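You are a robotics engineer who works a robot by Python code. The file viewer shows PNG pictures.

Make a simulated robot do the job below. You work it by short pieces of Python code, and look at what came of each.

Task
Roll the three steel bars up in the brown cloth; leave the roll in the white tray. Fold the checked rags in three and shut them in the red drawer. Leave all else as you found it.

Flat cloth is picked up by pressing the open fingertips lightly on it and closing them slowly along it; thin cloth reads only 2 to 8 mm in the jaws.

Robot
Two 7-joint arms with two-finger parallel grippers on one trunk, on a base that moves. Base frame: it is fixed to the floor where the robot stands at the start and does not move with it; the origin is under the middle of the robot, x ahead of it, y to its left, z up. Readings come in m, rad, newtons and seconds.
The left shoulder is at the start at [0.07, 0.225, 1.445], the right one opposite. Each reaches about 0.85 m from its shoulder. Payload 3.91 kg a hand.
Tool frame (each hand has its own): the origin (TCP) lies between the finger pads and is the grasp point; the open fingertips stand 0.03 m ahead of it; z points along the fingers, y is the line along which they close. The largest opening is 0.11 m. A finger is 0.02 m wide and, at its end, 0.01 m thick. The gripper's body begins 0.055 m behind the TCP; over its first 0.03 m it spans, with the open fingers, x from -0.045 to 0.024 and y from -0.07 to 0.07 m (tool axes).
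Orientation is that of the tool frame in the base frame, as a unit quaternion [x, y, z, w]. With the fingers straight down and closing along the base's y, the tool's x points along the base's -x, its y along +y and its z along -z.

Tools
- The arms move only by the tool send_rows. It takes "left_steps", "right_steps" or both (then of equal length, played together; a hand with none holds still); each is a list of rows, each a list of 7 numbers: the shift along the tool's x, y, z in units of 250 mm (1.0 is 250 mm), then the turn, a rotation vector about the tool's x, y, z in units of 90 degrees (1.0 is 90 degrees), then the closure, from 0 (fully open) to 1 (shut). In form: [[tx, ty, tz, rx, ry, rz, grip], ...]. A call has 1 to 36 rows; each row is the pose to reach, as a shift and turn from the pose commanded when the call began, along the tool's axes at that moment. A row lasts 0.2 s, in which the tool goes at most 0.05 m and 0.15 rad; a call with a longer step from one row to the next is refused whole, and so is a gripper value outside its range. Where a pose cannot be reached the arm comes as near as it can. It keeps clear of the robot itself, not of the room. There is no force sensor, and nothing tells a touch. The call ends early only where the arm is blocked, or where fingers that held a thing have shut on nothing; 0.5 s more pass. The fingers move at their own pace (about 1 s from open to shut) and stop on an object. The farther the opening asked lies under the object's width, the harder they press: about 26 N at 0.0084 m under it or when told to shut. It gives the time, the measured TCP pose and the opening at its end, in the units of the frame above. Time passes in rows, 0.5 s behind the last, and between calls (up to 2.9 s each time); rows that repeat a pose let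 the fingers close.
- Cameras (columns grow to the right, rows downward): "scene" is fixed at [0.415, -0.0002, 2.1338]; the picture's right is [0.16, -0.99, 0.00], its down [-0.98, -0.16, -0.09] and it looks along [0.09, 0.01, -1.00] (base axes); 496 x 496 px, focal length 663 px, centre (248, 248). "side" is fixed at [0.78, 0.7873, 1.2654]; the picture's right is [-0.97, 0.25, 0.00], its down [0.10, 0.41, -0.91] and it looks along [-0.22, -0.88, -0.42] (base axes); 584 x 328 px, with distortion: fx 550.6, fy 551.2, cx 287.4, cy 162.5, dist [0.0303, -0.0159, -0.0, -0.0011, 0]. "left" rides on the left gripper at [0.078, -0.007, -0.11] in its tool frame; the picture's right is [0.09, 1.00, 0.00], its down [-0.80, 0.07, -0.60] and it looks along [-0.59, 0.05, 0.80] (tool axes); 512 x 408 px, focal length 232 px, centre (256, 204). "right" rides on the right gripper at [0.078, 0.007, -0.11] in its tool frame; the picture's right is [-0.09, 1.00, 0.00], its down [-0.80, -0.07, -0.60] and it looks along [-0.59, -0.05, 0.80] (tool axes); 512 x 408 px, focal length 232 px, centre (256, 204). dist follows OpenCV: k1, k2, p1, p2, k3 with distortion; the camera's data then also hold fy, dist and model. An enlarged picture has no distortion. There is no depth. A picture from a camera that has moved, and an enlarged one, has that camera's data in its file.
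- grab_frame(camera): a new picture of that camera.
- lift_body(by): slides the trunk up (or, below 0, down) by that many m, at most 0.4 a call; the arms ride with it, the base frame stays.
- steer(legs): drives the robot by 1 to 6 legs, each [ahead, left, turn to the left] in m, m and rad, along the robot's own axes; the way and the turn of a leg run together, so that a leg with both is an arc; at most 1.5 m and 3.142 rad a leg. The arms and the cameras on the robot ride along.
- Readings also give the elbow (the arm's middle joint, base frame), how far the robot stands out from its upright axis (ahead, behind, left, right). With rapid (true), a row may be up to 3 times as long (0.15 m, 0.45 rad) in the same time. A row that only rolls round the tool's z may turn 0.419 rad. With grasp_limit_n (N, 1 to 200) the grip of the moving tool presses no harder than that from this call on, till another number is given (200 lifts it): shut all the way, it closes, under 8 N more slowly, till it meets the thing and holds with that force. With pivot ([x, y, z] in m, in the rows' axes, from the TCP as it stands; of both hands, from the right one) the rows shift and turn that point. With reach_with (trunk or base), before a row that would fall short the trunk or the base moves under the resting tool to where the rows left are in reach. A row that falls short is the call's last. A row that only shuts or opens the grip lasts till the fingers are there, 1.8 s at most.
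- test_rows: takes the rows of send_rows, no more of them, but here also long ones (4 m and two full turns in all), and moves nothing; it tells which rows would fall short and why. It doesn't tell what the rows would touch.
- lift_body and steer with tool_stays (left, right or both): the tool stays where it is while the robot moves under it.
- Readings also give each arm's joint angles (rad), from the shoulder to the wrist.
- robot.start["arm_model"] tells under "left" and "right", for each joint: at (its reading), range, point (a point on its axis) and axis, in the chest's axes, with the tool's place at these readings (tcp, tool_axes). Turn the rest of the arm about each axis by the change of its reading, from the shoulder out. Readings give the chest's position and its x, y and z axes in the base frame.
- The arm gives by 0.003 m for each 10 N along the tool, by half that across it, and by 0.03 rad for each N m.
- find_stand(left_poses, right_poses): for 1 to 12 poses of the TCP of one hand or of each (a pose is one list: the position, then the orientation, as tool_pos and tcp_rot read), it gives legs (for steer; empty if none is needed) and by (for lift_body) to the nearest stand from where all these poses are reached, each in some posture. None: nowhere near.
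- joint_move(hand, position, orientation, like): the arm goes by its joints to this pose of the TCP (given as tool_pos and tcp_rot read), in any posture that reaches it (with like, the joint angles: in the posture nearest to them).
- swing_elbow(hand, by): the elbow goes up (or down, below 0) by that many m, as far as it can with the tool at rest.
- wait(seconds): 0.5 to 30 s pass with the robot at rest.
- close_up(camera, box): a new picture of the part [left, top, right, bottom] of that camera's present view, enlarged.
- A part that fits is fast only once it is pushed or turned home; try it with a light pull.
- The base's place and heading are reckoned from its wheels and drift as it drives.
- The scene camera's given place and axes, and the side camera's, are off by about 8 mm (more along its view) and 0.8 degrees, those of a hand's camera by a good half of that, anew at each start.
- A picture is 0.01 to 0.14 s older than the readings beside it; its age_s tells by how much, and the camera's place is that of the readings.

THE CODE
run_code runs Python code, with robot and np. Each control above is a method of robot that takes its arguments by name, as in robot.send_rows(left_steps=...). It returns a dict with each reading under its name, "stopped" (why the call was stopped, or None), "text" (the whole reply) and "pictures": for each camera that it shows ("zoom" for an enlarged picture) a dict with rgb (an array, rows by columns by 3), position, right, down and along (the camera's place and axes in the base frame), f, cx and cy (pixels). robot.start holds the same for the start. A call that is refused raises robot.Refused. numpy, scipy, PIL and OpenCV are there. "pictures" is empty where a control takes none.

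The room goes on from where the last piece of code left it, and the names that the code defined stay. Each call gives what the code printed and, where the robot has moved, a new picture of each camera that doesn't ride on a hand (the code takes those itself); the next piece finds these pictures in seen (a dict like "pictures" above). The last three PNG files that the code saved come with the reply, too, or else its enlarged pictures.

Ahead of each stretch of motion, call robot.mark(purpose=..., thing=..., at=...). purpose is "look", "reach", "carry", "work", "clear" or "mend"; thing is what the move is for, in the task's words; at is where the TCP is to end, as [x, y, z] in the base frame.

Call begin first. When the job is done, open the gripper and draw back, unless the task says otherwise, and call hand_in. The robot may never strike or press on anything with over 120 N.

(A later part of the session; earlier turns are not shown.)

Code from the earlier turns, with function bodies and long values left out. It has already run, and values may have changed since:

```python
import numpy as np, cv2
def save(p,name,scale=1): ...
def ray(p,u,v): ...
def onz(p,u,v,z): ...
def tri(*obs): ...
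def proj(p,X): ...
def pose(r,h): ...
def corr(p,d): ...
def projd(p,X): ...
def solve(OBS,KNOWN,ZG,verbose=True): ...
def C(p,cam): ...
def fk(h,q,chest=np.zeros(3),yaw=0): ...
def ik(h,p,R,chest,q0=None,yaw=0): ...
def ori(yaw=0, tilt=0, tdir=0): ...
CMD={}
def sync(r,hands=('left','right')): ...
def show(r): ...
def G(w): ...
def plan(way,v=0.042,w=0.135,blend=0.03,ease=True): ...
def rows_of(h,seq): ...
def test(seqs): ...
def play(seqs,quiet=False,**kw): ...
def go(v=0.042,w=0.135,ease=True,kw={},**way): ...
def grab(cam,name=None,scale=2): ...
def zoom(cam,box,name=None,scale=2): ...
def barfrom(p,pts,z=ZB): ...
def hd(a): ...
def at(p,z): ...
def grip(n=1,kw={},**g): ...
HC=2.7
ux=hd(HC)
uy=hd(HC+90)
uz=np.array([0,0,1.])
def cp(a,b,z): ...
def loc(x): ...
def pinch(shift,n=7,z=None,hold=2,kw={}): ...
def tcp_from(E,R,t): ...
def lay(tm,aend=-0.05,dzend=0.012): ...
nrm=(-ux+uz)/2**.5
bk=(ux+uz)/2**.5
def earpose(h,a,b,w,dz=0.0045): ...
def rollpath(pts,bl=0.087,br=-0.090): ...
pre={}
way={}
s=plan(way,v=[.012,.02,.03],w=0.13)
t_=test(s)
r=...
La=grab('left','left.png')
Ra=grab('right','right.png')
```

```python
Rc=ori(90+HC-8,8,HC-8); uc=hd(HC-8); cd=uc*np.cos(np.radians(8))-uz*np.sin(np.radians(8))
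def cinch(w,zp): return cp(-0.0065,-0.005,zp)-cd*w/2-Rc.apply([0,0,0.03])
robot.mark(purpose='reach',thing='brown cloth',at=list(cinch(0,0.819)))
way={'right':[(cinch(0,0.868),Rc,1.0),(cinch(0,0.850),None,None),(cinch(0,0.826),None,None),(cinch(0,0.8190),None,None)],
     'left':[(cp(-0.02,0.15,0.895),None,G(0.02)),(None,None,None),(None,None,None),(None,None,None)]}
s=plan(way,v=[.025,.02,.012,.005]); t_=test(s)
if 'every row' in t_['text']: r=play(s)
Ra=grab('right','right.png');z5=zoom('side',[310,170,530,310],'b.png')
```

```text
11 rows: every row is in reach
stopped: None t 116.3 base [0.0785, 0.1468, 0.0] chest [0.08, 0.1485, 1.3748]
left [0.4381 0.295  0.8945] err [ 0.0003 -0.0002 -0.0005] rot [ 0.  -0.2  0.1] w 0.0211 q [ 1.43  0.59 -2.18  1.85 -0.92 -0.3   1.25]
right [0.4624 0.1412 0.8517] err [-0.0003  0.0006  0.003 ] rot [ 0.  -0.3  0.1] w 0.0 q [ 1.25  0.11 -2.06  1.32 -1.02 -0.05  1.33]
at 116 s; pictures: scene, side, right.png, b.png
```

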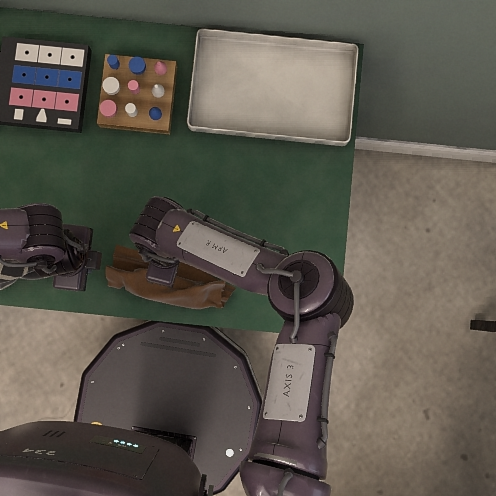

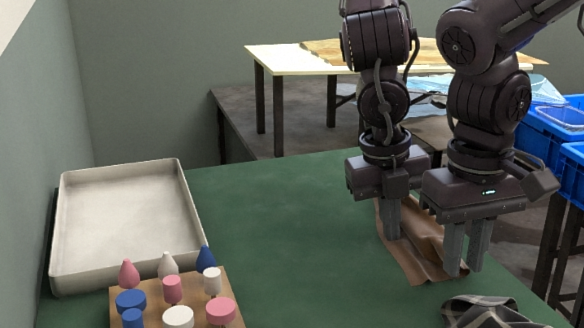

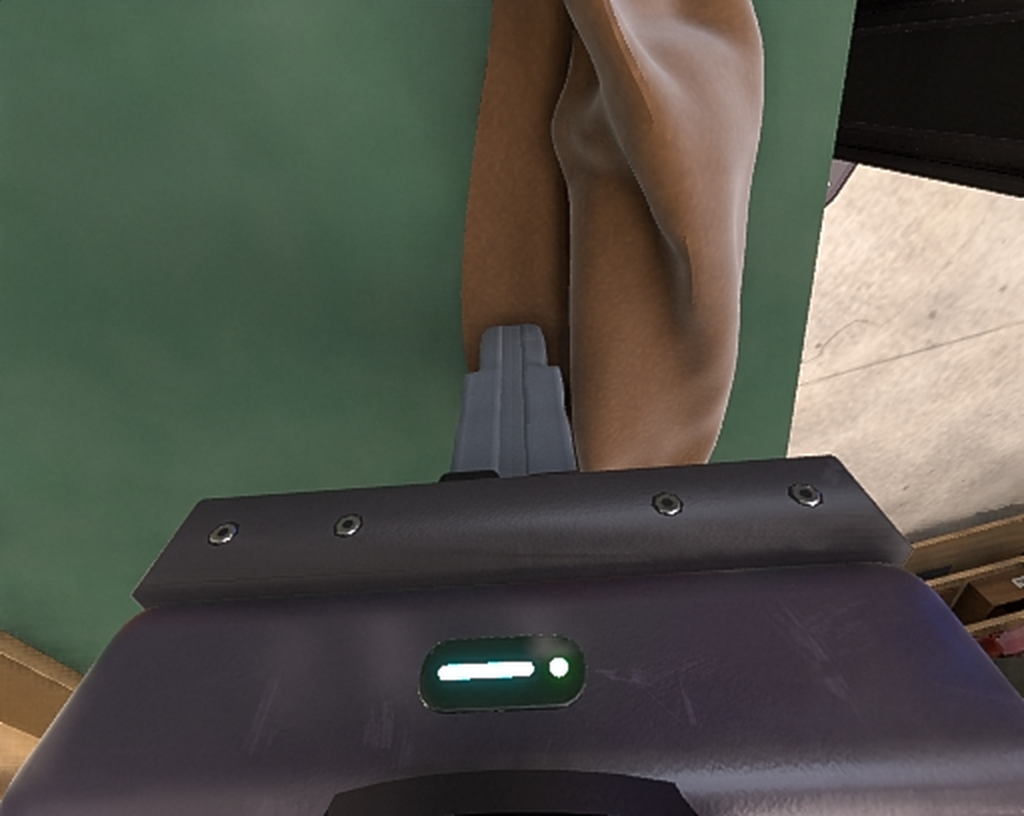

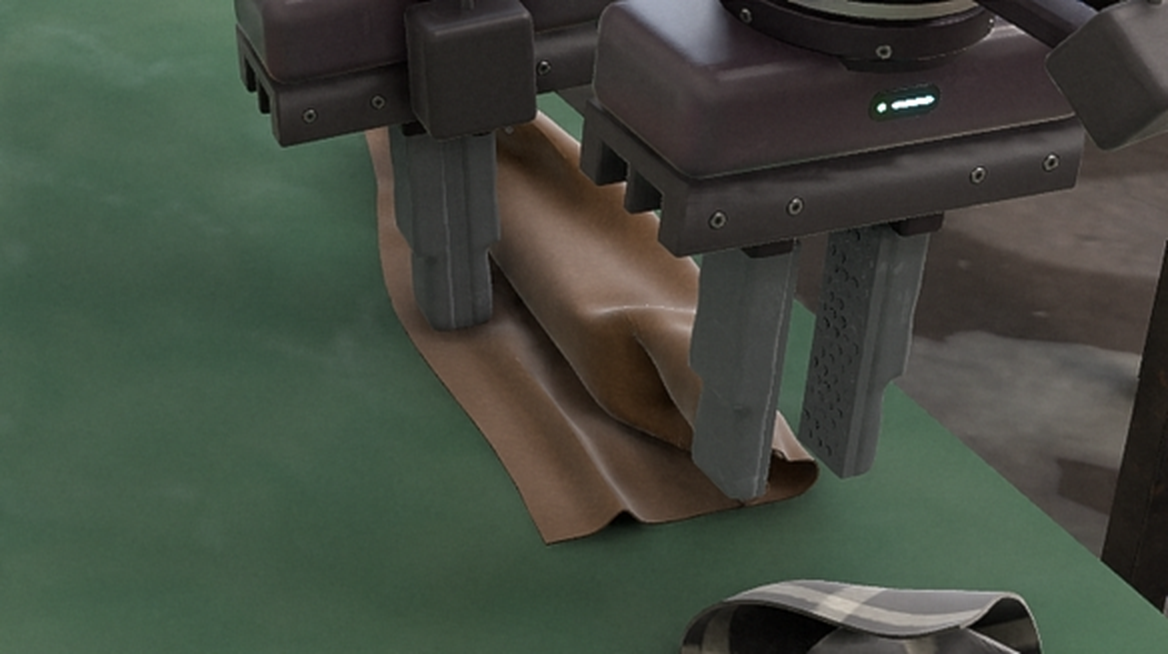

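```python
ws=[.004,.008,.012,.016,.020,.024,.028,.031,.031,.031]; wl=[0,.003,.007,.011,.015,.019,.023,.027,.030,.031]
sq=[(cinch(b,0.8188),Rc,G(a)) for a,b in zip(ws,wl)]
robot.mark(purpose='work',thing='roll',at=list(sq[-1][0]))
r=play({'right':sq})
Ra=grab('right','right.png');z5=zoom('side',[310,170,530,310],'b.png');zz=zoom('scene',[100,225,250,330],'a.png')
```

```text
stopped: None t 118.9 base [0.0786, 0.1468, 0.0] chest [0.0805, 0.1487, 1.3737]
left [0.4386 0.2952 0.8946] err [ 0.0008  0.     -0.0004] rot [ 0.  -0.2  0.1] w 0.0211 q [ 1.44  0.59 -2.18  1.85 -0.93 -0.29  1.25]
right [0.4489 0.1429 0.8538] err [0.0015 0.0009 0.0031] rot [-0.1 -0.4  0. ] w 0.0301 q [ 1.27  0.12 -2.08  1.38 -1.01 -0.08  1.38]
at 119 s; pictures: scene, side, right.png, b.png, a.png
```

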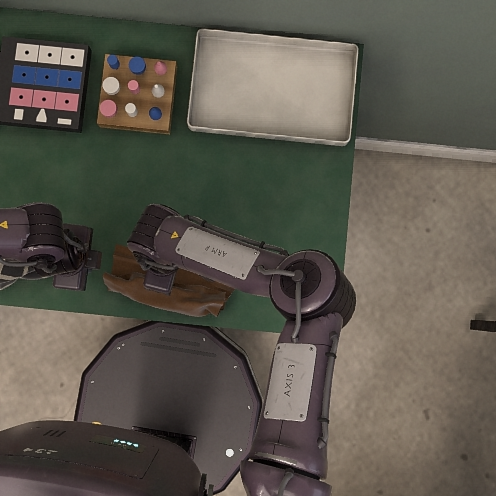

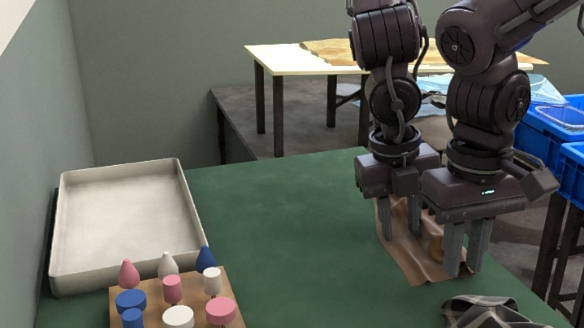

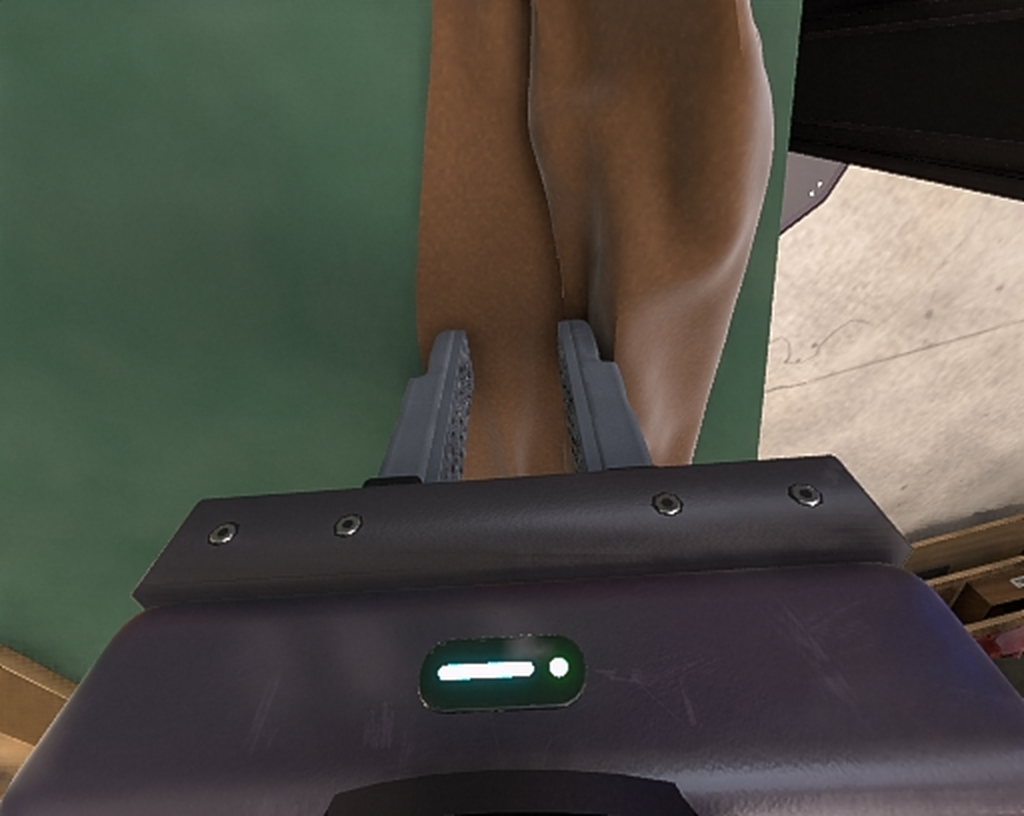

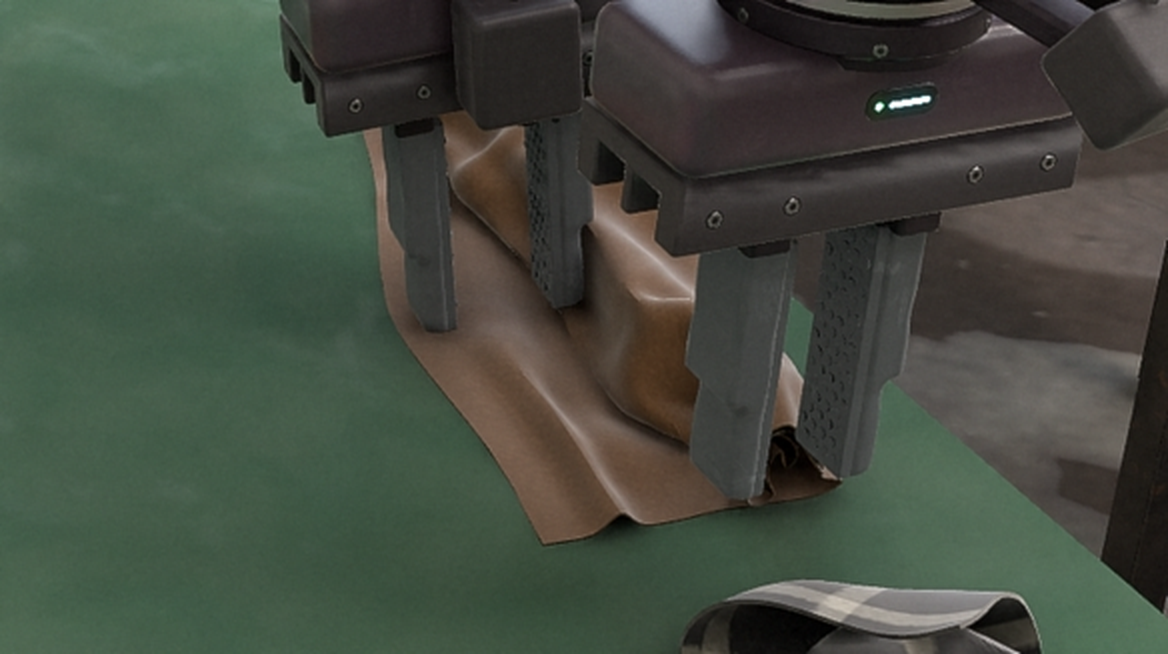

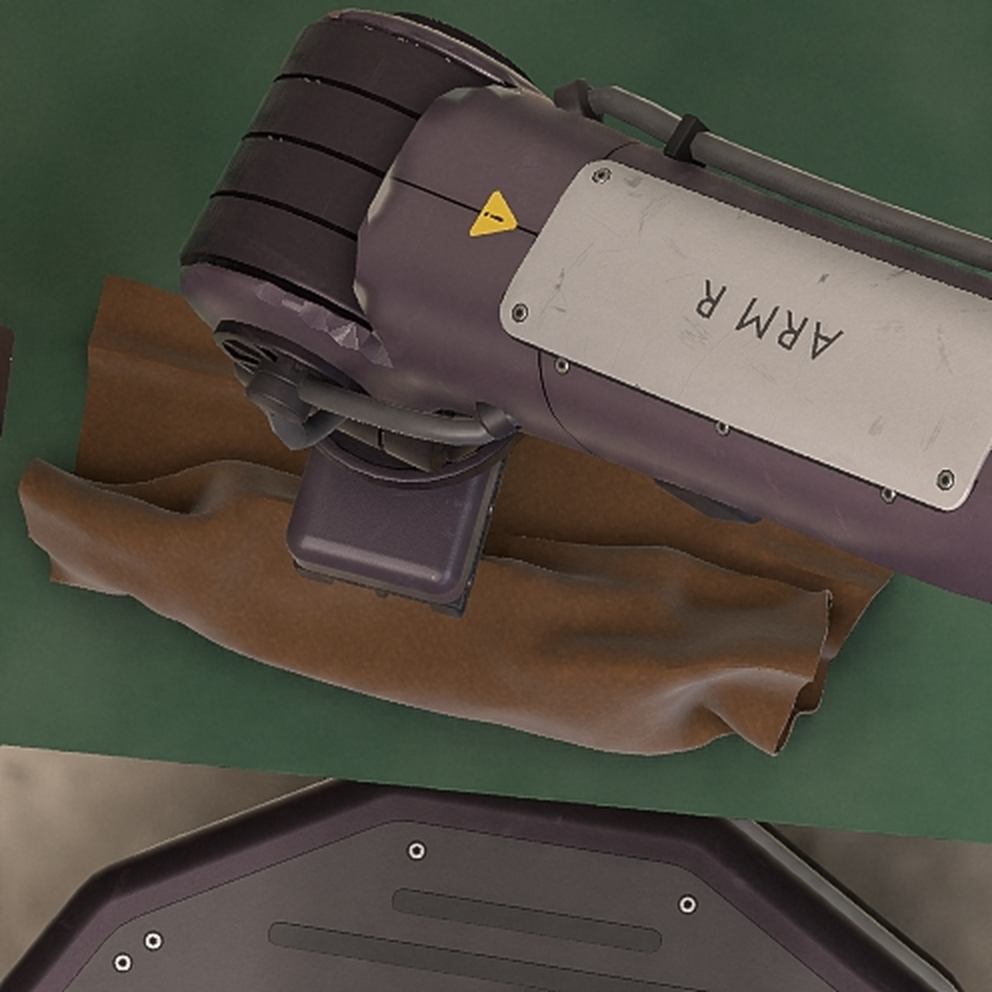

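```python
for u,v,z in [(432,10,.821),(424,150,.821),(415,290,.821),(530,20,.828),(529,120,.828),(560,280,.828),(772,130,.835),(735,300,.835),(697,450,.835)]: print((u,v),loc(onz(Ra,u/2,v/2,z)))
print()
for u,v,z in [(106,275,.821),(180,296,.821),(35,458,.84),(130,482,.835),(230,461,.828),(670,547,.828),(831,592,.84),(890,575,.821),(60,582,.83),(230,640,.835),(650,753,.835),(775,754,.83)]: print((u,v),loc(onz(zz,u/2,v/2,z)))
for u,v in [(543,545),(500,470),(450,400),(395,330),(380,250),(372,160)]: print(loc(onz(z5,u/2,v/2,.821)))
```

```text
(432, 10) [-0.0227 -0.0938  0.821 ]
(424, 150) [-0.0112 -0.067   0.821 ]
(415, 290) [ 0.0047 -0.031   0.821 ]
(530, 20) [-0.0436 -0.0866  0.828 ]
(529, 120) [-0.0393 -0.0676  0.828 ]
(560, 280) [-0.0398 -0.0241  0.828 ]
(772, 130) [-0.0996 -0.0508  0.835 ]
(735, 300) [-0.0924 -0.0046  0.835 ]
(697, 450) [-0.0804  0.0576  0.835 ]

(106, 275) [0.0204 0.1082 0.821 ]
(180, 296) [0.0167 0.0856 0.821 ]
(35, 458) [-0.0362  0.118   0.84  ]
(130, 482) [-0.0399  0.0905  0.835 ]
(230, 461) [-0.0302  0.0635  0.828 ]
(670, 547) [-0.0404 -0.068   0.828 ]
(831, 592) [-0.0481 -0.1169  0.84  ]
(890, 575) [-0.041  -0.1332  0.821 ]
(60, 582) [-0.0712  0.108   0.83  ]
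(230, 640) [-0.0822  0.0556  0.835 ]
(650, 753) [-0.1007 -0.0699  0.835 ]
(775, 754) [-0.0969 -0.106   0.83  ]
[0.0226 0.1104 0.821 ]
[0.0174 0.0756 0.821 ]
[0.015  0.0392 0.821 ]
[ 0.0139 -0.0008  0.821 ]
[-0.0026 -0.0467  0.821 ]
[-0.0265 -0.1037  0.821 ]
at 119 s; pictures: none, as the robot has not moved
```

```python
RL=ori(-90+HC-4); RR=ori(90+HC-13)
pL=lambda z:cp(0.0025,0.084,z); pR=lambda z:cp(-0.0185,-0.051,z)
robot.mark(purpose='reach',thing='brown cloth',at=list(pR(0.8485)))
p0=CMD['right'][0]
way={'right':[(p0+uz*0.012+ux*0.003,None,G(0.026)),(pR(0.864),RR,G(0.02)),(pR(0.854),None,None),(pR(0.8487),None,None)],
     'left':[(cp(-0.012,0.135,0.893),None,G(0.021)),(pL(0.88),RL,G(0.02)),(pL(0.854),None,None),(pL(0.8487),None,None)]}
s=plan(way,v=[.012,.025,.015,.005]); t_=test(s)
if 'every row' in t_['text']: r=play(s)
La=grab('left','left.png');Ra=grab('right','right.png')
```

```text
9 rows: every row is in reach
stopped: None t 121.7 base [0.0785, 0.1468, 0.0] chest [0.0802, 0.148, 1.3742]
left [0.4653 0.23   0.8511] err [ 0.002  -0.0003  0.0024] rot [ 0.2 -0.2  0.1] w 0.0179 q [ 1.32  0.32 -2.16  1.57 -0.9  -0.24  1.21]
right [0.4487 0.0948 0.851 ] err [-0.      0.0003  0.0023] rot [ 0.1  0.1 -0.3] w 0.0197 q [ 1.27  0.28 -2.1   1.56 -0.95 -0.28  1.46]
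at 122 s; pictures: scene, side, left.png, right.png
```

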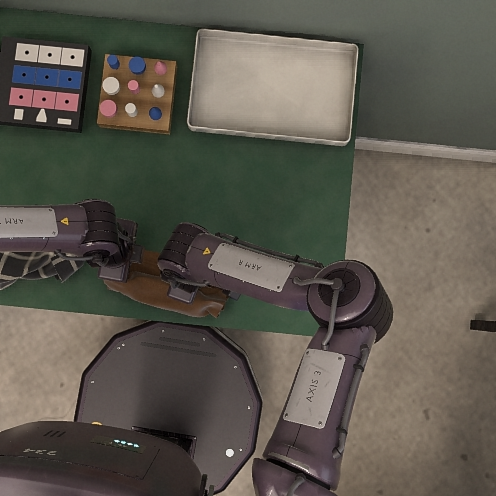

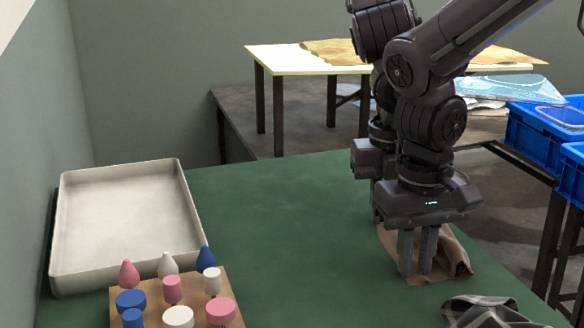

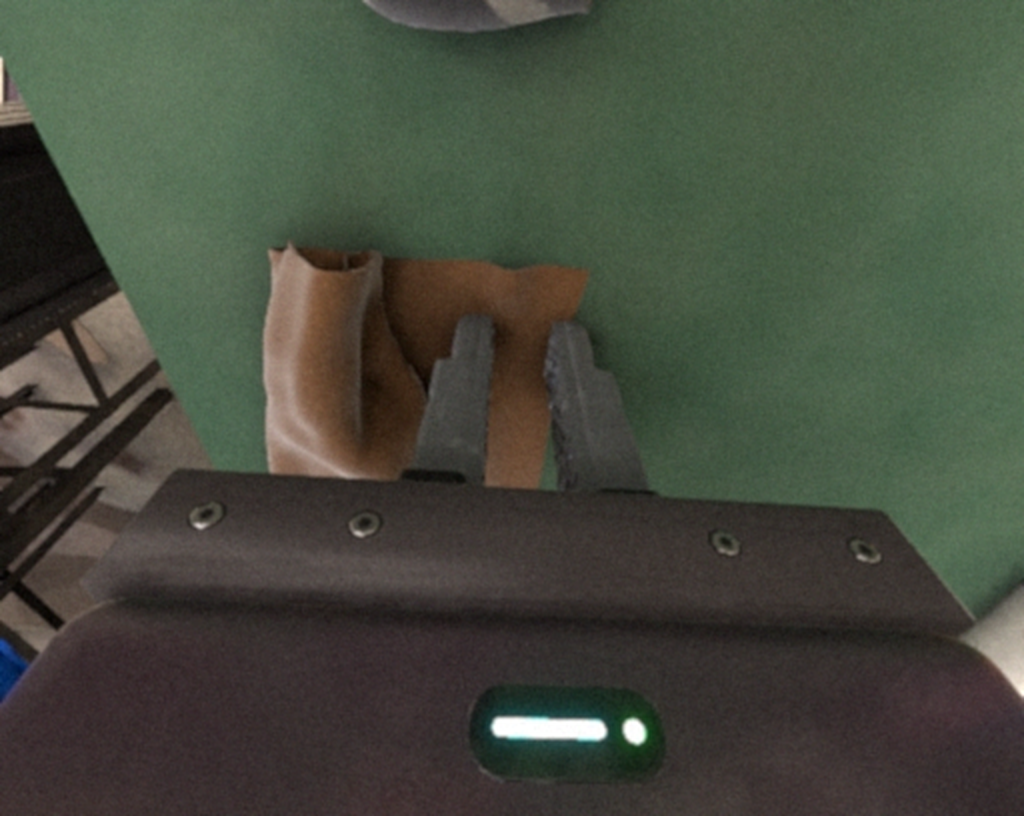

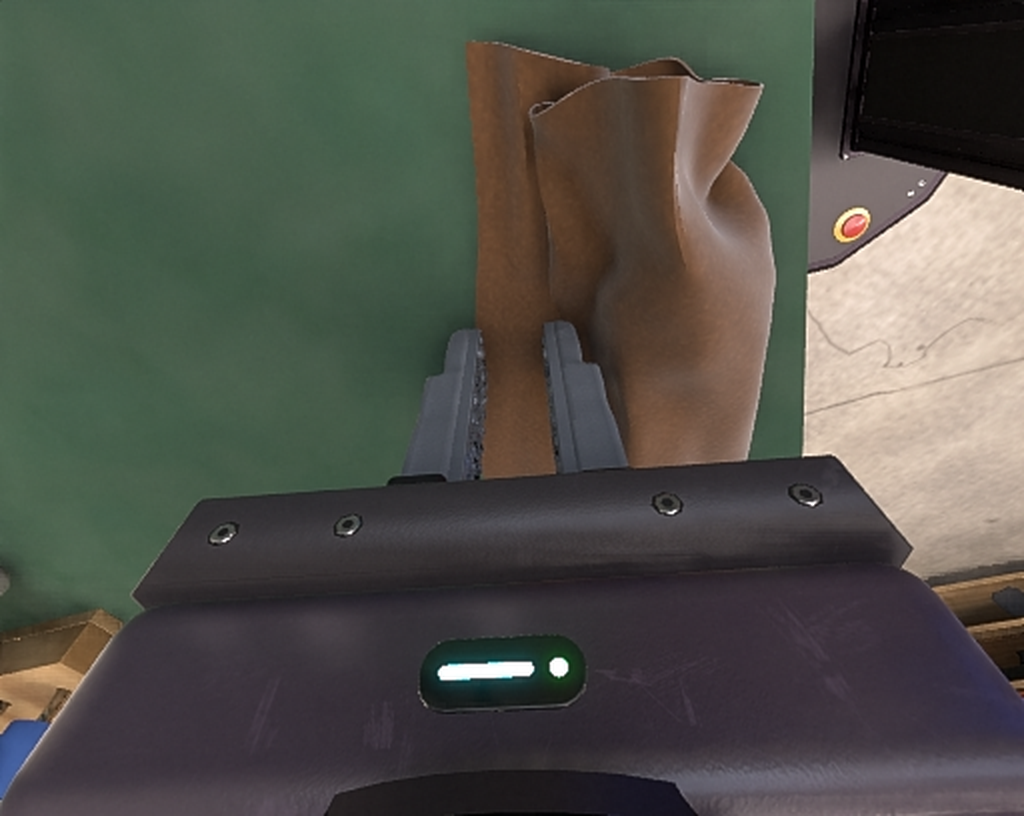

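```python
robot.mark(purpose='work',thing='brown cloth',at=list(pR(0.8487)-hd(HC-13)*0.005))
r=pinch({'right':-hd(HC-13)*0.005,'left':-hd(HC-4)*0.006},n=6,z=0.8490)
La=grab('left','left.png');Ra=grab('right','right.png')
```

```text
stopped: None t 129.8 base [0.0785, 0.1468, 0.0] chest [0.0808, 0.1478, 1.3747]
left [0.4617 0.2294 0.8512] err [ 0.0044 -0.0011  0.0022] rot [ 0.2 -0.4  0.2] w 0.0019 q [ 1.32  0.33 -2.16  1.58 -0.9  -0.26  1.22]
right [0.4443 0.0956 0.851 ] err [0.0005 0.0002 0.002 ] rot [-0.2  0.  -0.3] w 0.0015 q [ 1.28  0.27 -2.11  1.57 -0.95 -0.29  1.48]
at 130 s; pictures: scene, side, left.png, right.png
```

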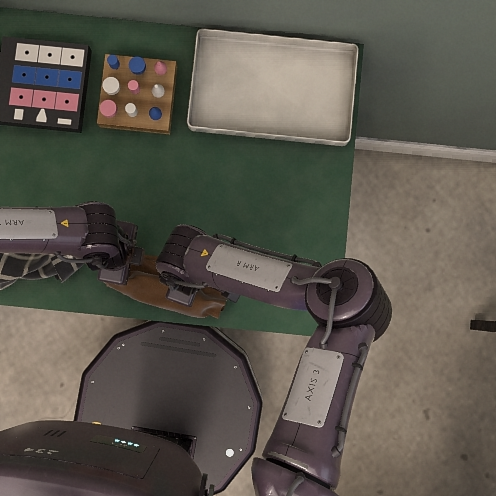

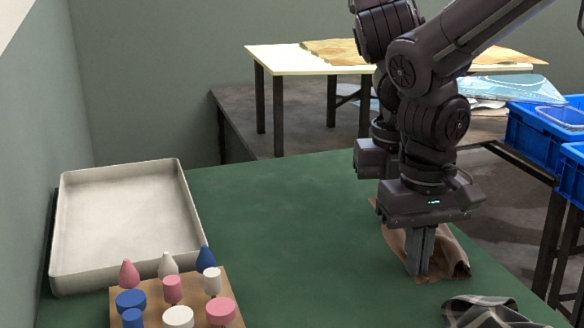

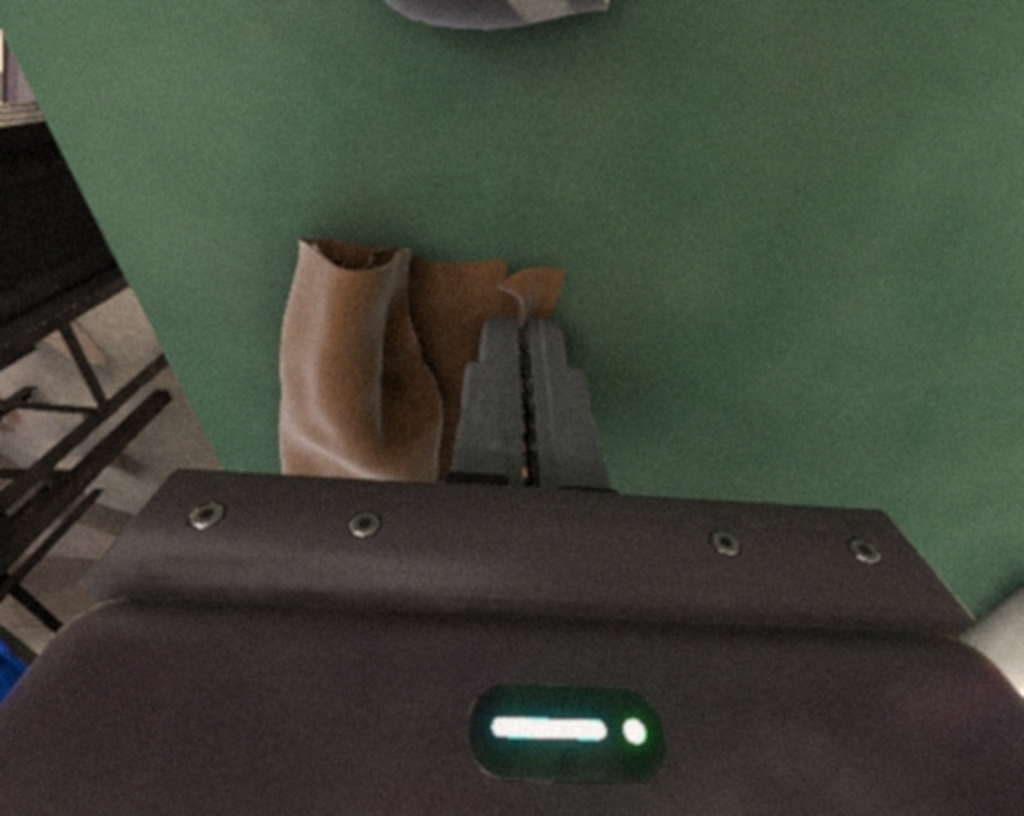

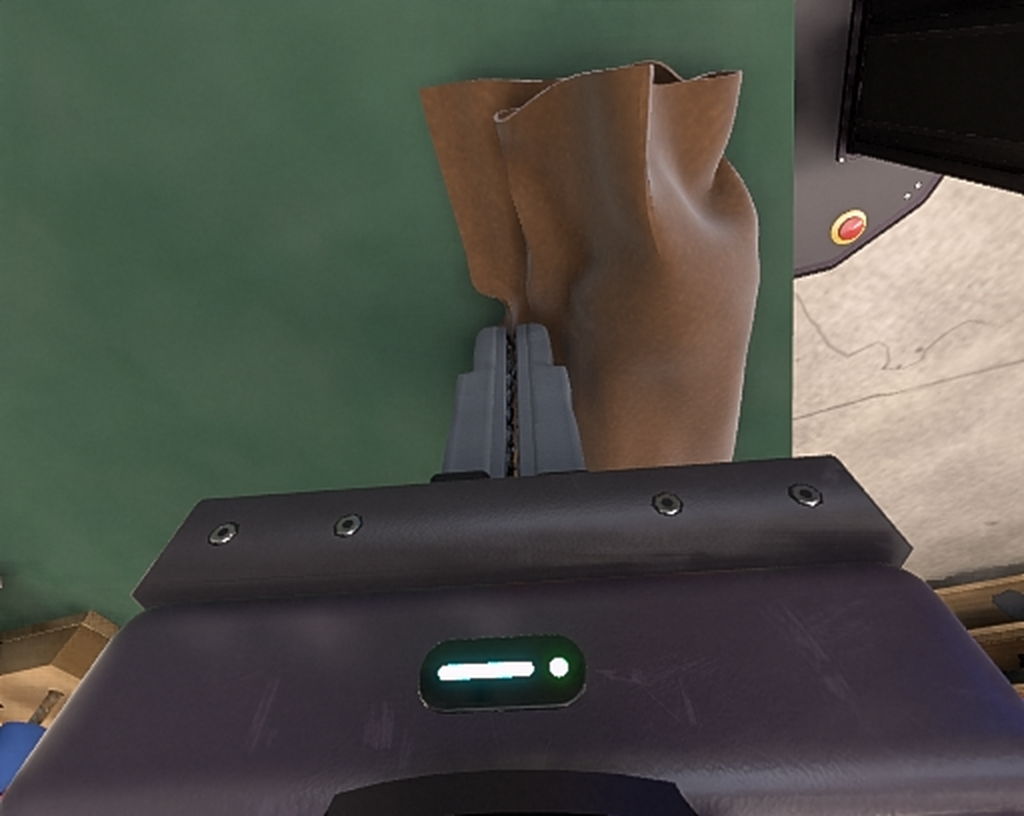

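```python
def tipway(pts,bl,br,dl=0.,dr=0.):
    way={'left':[],'right':[]}
    for a,dz,ti in pts:
        for h,b,yw,da in (('left',bl,-90,dl),('right',br,90,dr)):
            R=ori(yw+HC,ti,HC); way[h].append((tcp_from(cp(a+da,b,0.821+dz),R,[0,0,0.03]),R,None))
    return way
way=tipway([(0.085,0.005,0),(0.083,0.020,0),(0.068,0.036,-8),(0.048,0.044,-18)],0.082,-0.054,0.002,-0.002)
way['left'].insert(0,(CMD['left'][0]+uz*0.006+ux*0.004,None,None)); way['right'].insert(0,(CMD['right'][0]+uz*0.006+ux*0.002,None,None))
s=plan(way,v=[.005,.018,.012,.012,.012],w=0.1); t_=test(s)
if 'every row' in t_['text']:
    robot.mark(purpose='work',thing='brown cloth',at=list(s['right'][-1][0]))
    r=play(s)
La=grab('left','left.png');Ra=grab('right','right.png');z5=zoom('side',[280,170,480,310],'b.png')
```

```text
15 rows: every row is in reach
stopped: None t 133.3 base [0.0786, 0.1468, 0.0] chest [0.0816, 0.1479, 1.3741]
left [0.5034 0.2294 0.8935] err [ 0.0018 -0.0007 -0.    ] rot [ 0.1 -0.1 -0.1] w 0.0019 q [ 1.4   0.37 -2.16  1.74 -0.87 -0.57  1.35]
right [0.5032 0.0939 0.8934] err [-0.0008 -0.0002 -0.0001] rot [ 0.   0.  -0.2] w 0.0015 q [ 1.42  0.28 -2.19  1.71 -0.85 -0.53  1.32]
at 133 s; pictures: scene, side, left.png, right.png, b.png
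```

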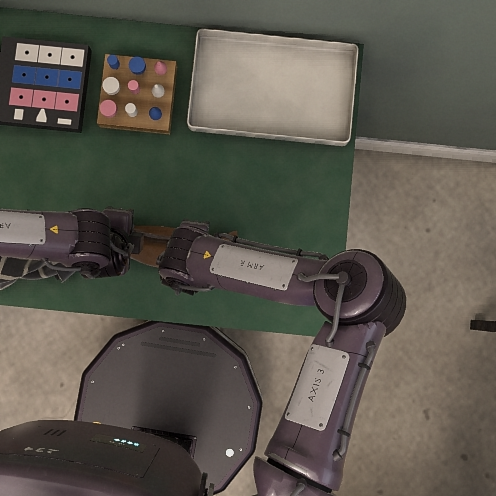

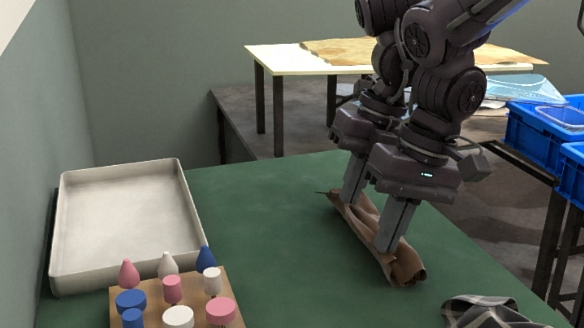

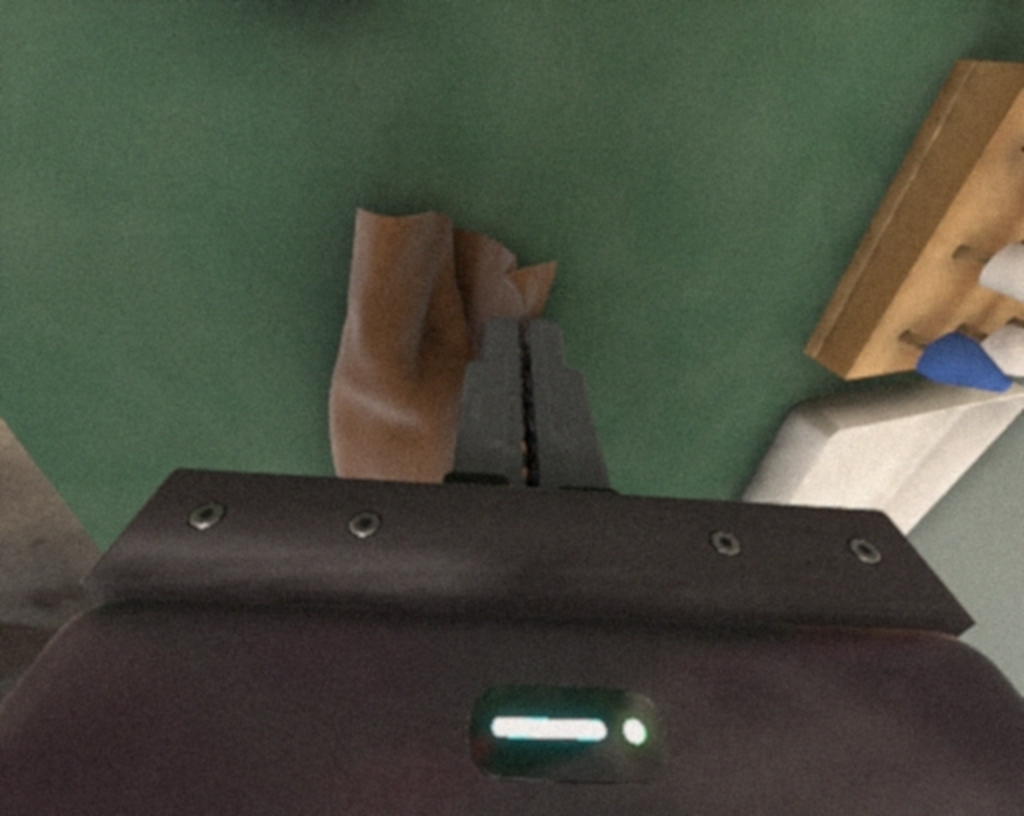

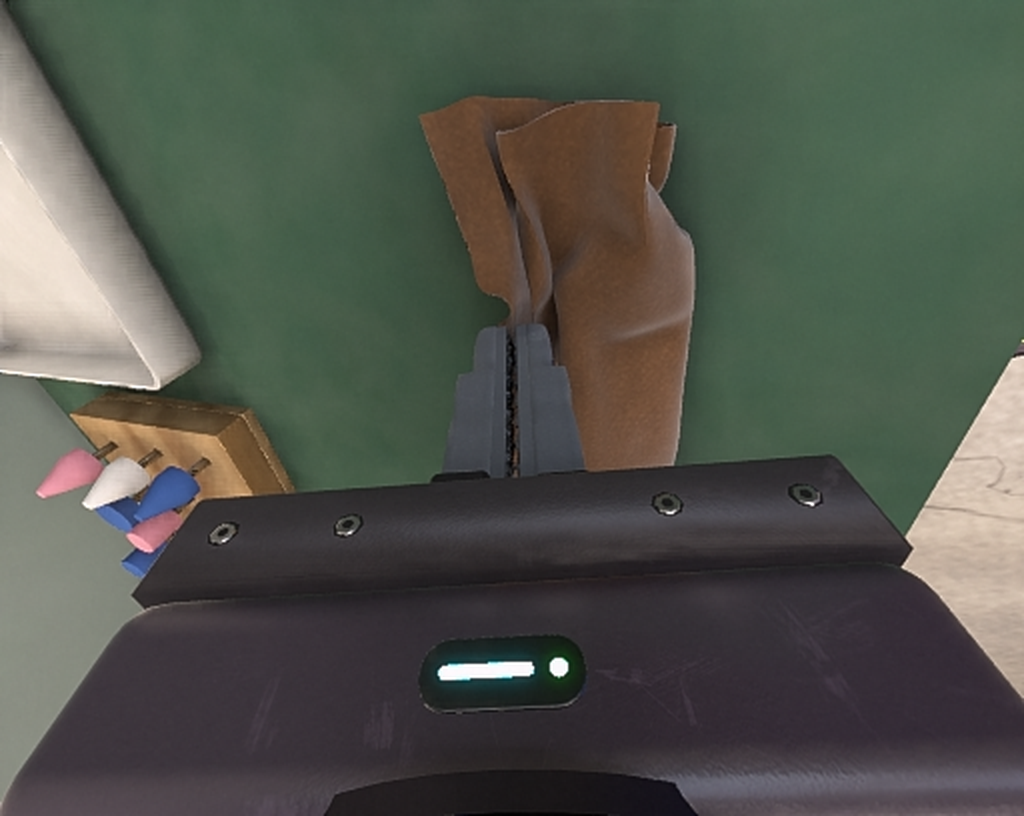

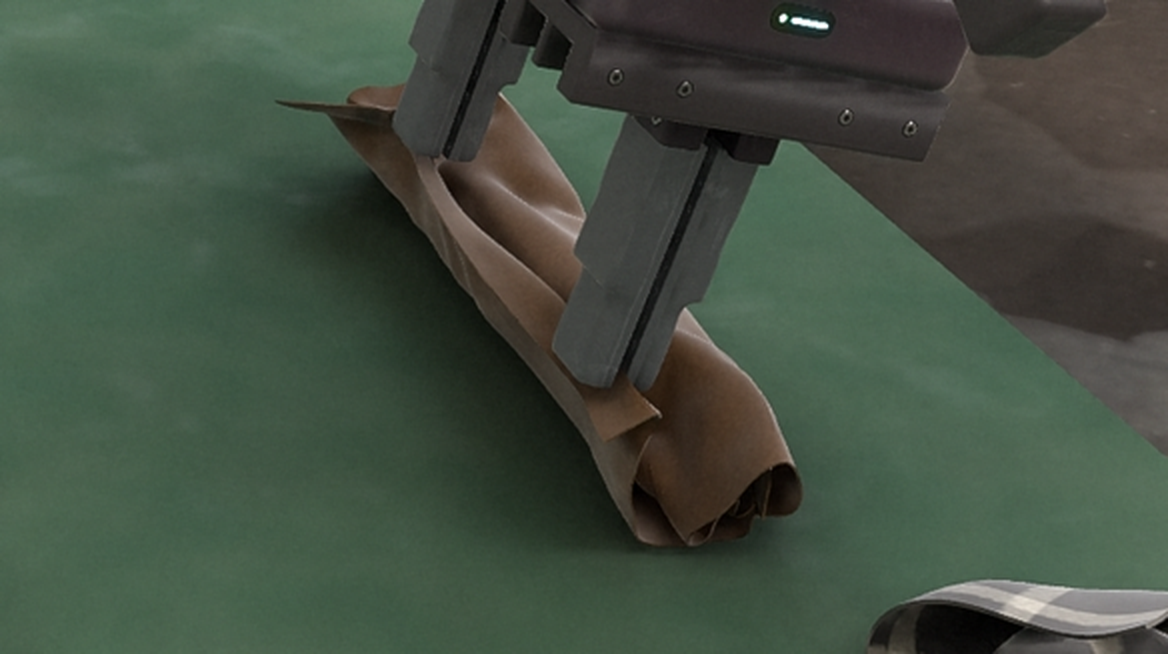

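```python
way=tipway([(0.018,0.047,-27),(-0.012,0.046,-34),(-0.030,0.042,-38)],0.082,-0.054,-0.002,0.0)
s=plan(way,v=.011,w=0.1); t_=test(s)
if 'every row' in t_['text']:
    robot.mark(purpose='work',thing='brown cloth',at=list(s['right'][-1][0]))
    r=play(s)
La=grab('left','left.png');Ra=grab('right','right.png');z5=zoom('side',[310,170,510,310],'b.png')
```

```text
11 rows: every row is in reach
stopped: None t 136.0 base [0.0785, 0.1468, 0.0] chest [0.0805, 0.1477, 1.3747]
left [0.4119 0.2256 0.8856] err [ 0.0014 -0.0002 -0.001 ] rot [0.1 0.1 0.2] w 0.0019 q [ 1.18  0.3  -2.24  1.92 -0.96 -1.27  1.63]
right [0.4187 0.0897 0.8869] err [-0.0002 -0.0004  0.0003] rot [ 0.1 -0.1  0.1] w 0.0015 q [ 1.24  0.27 -2.3   1.92 -0.77 -1.23  1.44]
at 138 s; pictures: scene, side, left.png, right.png, b.png
```

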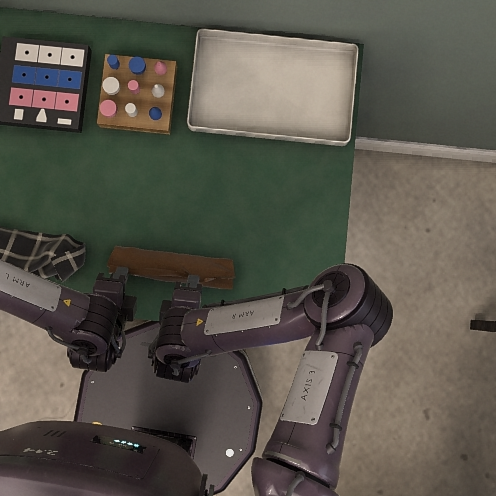

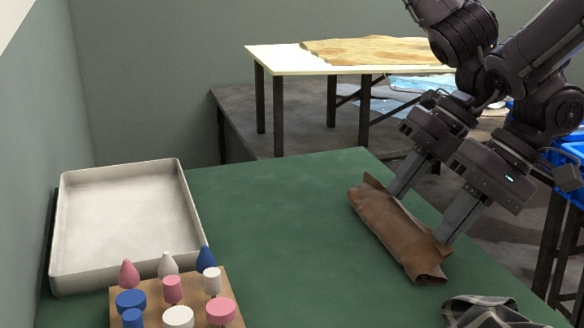

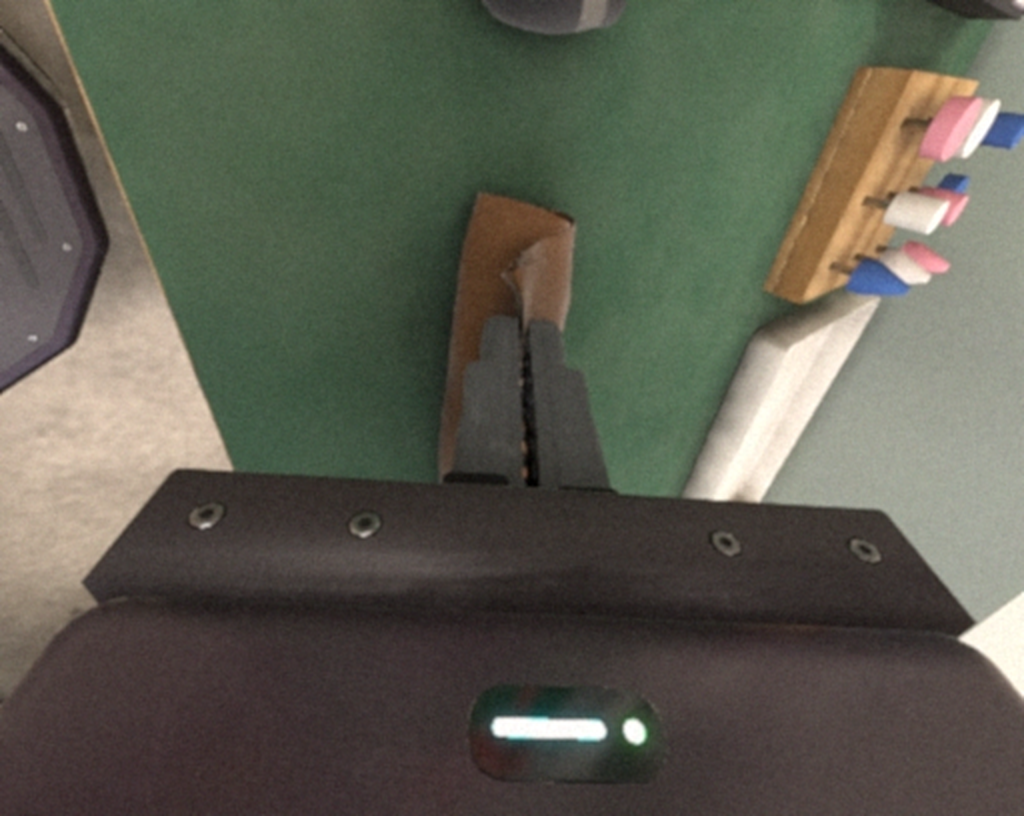

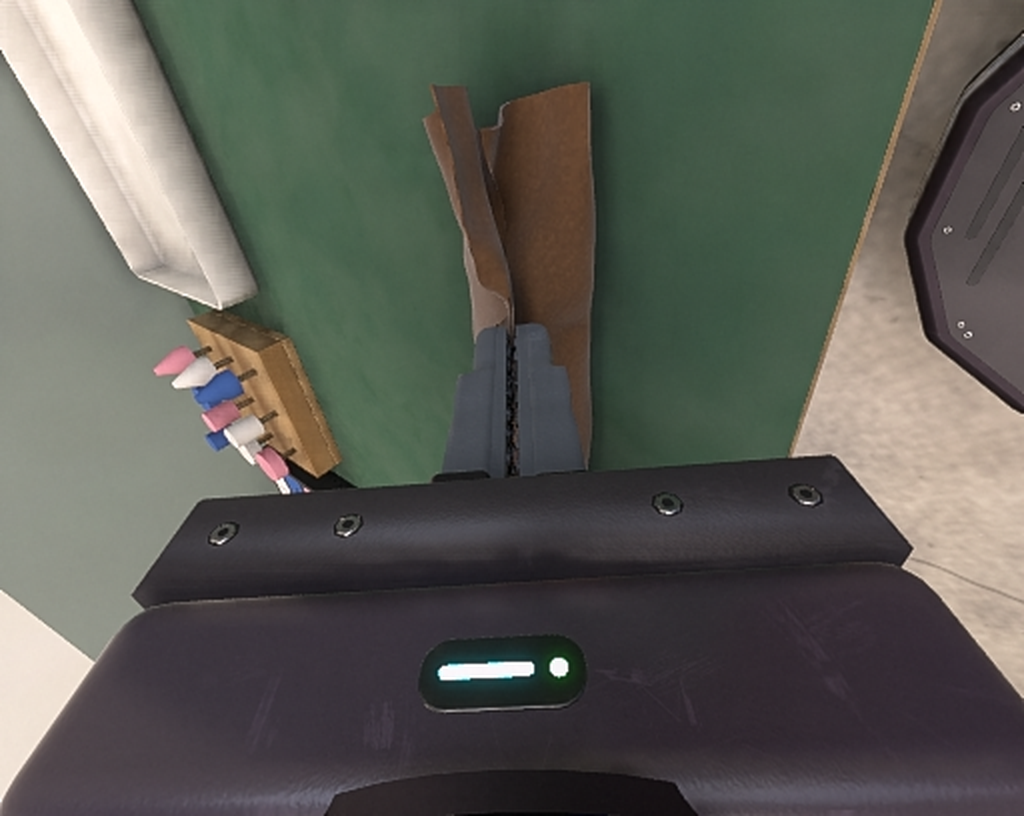

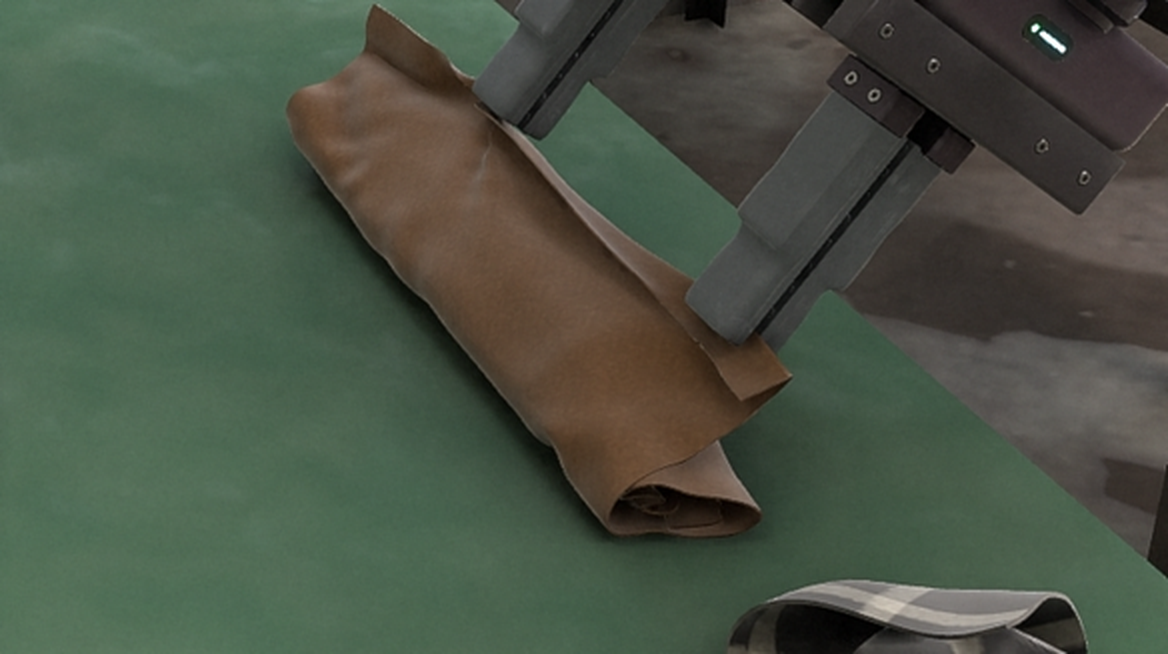

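```python
z6=zoom('side',[400,255,460,295],'a.png');zz=zoom('scene',[100,225,250,310],'b.png')
for u,v,z in [(590,84,.828),(596,240,.828),(590,450,.828),(424,120,.835)]: print((u,v),loc(onz(Ra,u/2,v/2,z)))
for u,v,z in [(478,193,.828),(450,350,.828),(575,218,.832)]: print((u,v),loc(onz(La,u/2,v/2,z)))
```

```text
(590, 84) [-0.0387 -0.1269  0.828 ]
(596, 240) [-0.0414 -0.0829  0.828 ]
(590, 450) [-0.0397  0.0139  0.828 ]
(424, 120) [ 0.0257 -0.1203  0.835 ]
(478, 193) [-0.0265  0.1195  0.828 ]
(450, 350) [-0.0365  0.0637  0.828 ]
(575, 218) [0.0163 0.109  0.832 ]
at 141 s; pictures: a.png, b.png
```

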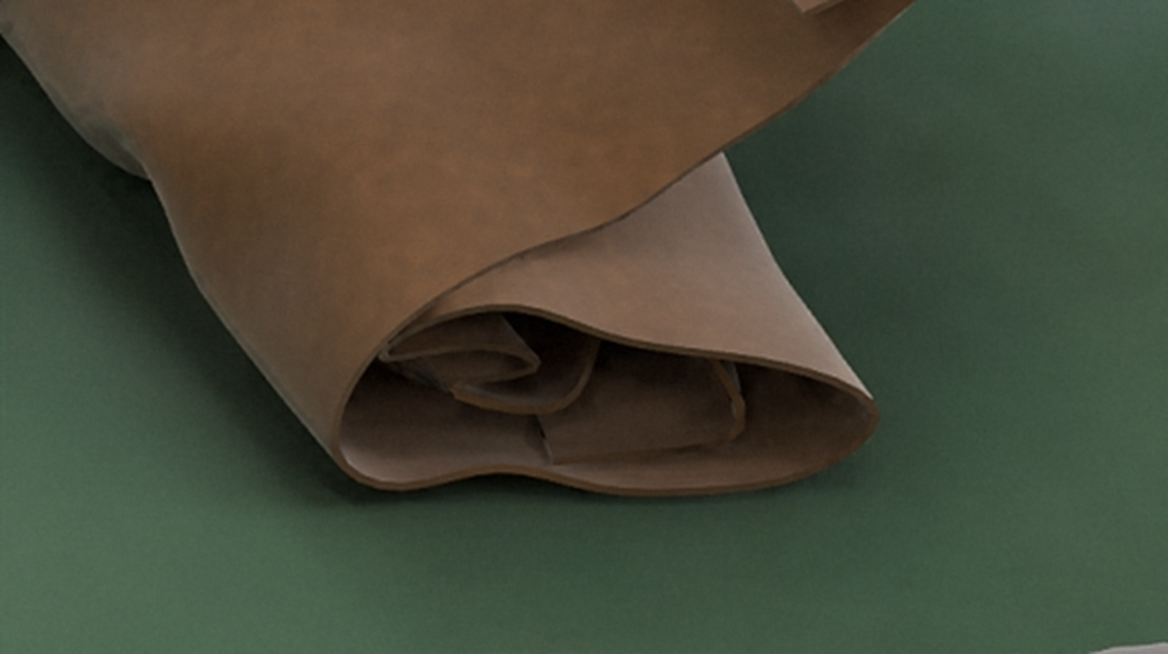

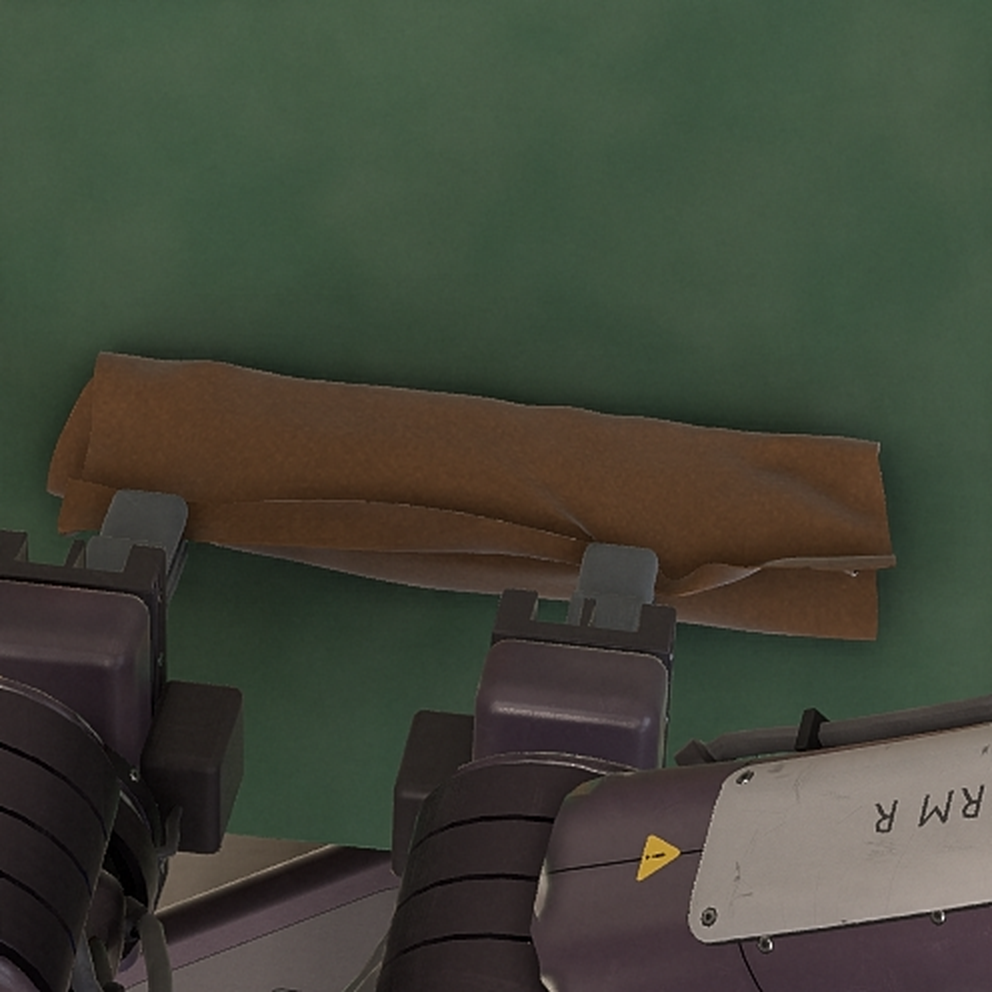

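```python
for tm in (-52,-48,-44):
    way=tipway([(-0.052,0.036,tm+6),(-0.072,0.024,tm),(-0.078,0.017,tm)],0.082,-0.054,0.002,-0.002)
    s=plan(way,v=.010,w=0.1); t_=test(s)
    if 'every row' in t_['text']: break
if 'every row' in t_['text']:
    robot.mark(purpose='work',thing='brown cloth',at=list(s['right'][-1][0]))
    r=play(s)
zz=zoom('scene',[100,235,250,320],'a.png');Ra=grab('right','right.png');z5=zoom('side',[330,170,530,310],'b.png')
```

```text
9 rows: every row is in reach
stopped: None t 143.2 base [0.0785, 0.1468, 0.0] chest [0.0797, 0.1479, 1.3747]
left [0.3629 0.2226 0.8553] err [ 0.0015 -0.0009 -0.0012] rot [ 0.1 -0.3  0.2] w 0.0019 q [ 0.94  0.19 -2.35  1.76 -0.88 -1.68  1.68]
right [0.3633 0.0873 0.8567] err [-0.0005 -0.0002  0.0002] rot [0.2 0.1 0.1] w 0.0015 q [ 1.04  0.1  -2.49  1.8  -0.65 -1.62  1.53]
at 143 s; pictures: scene, side, a.png, right.png, b.png
```

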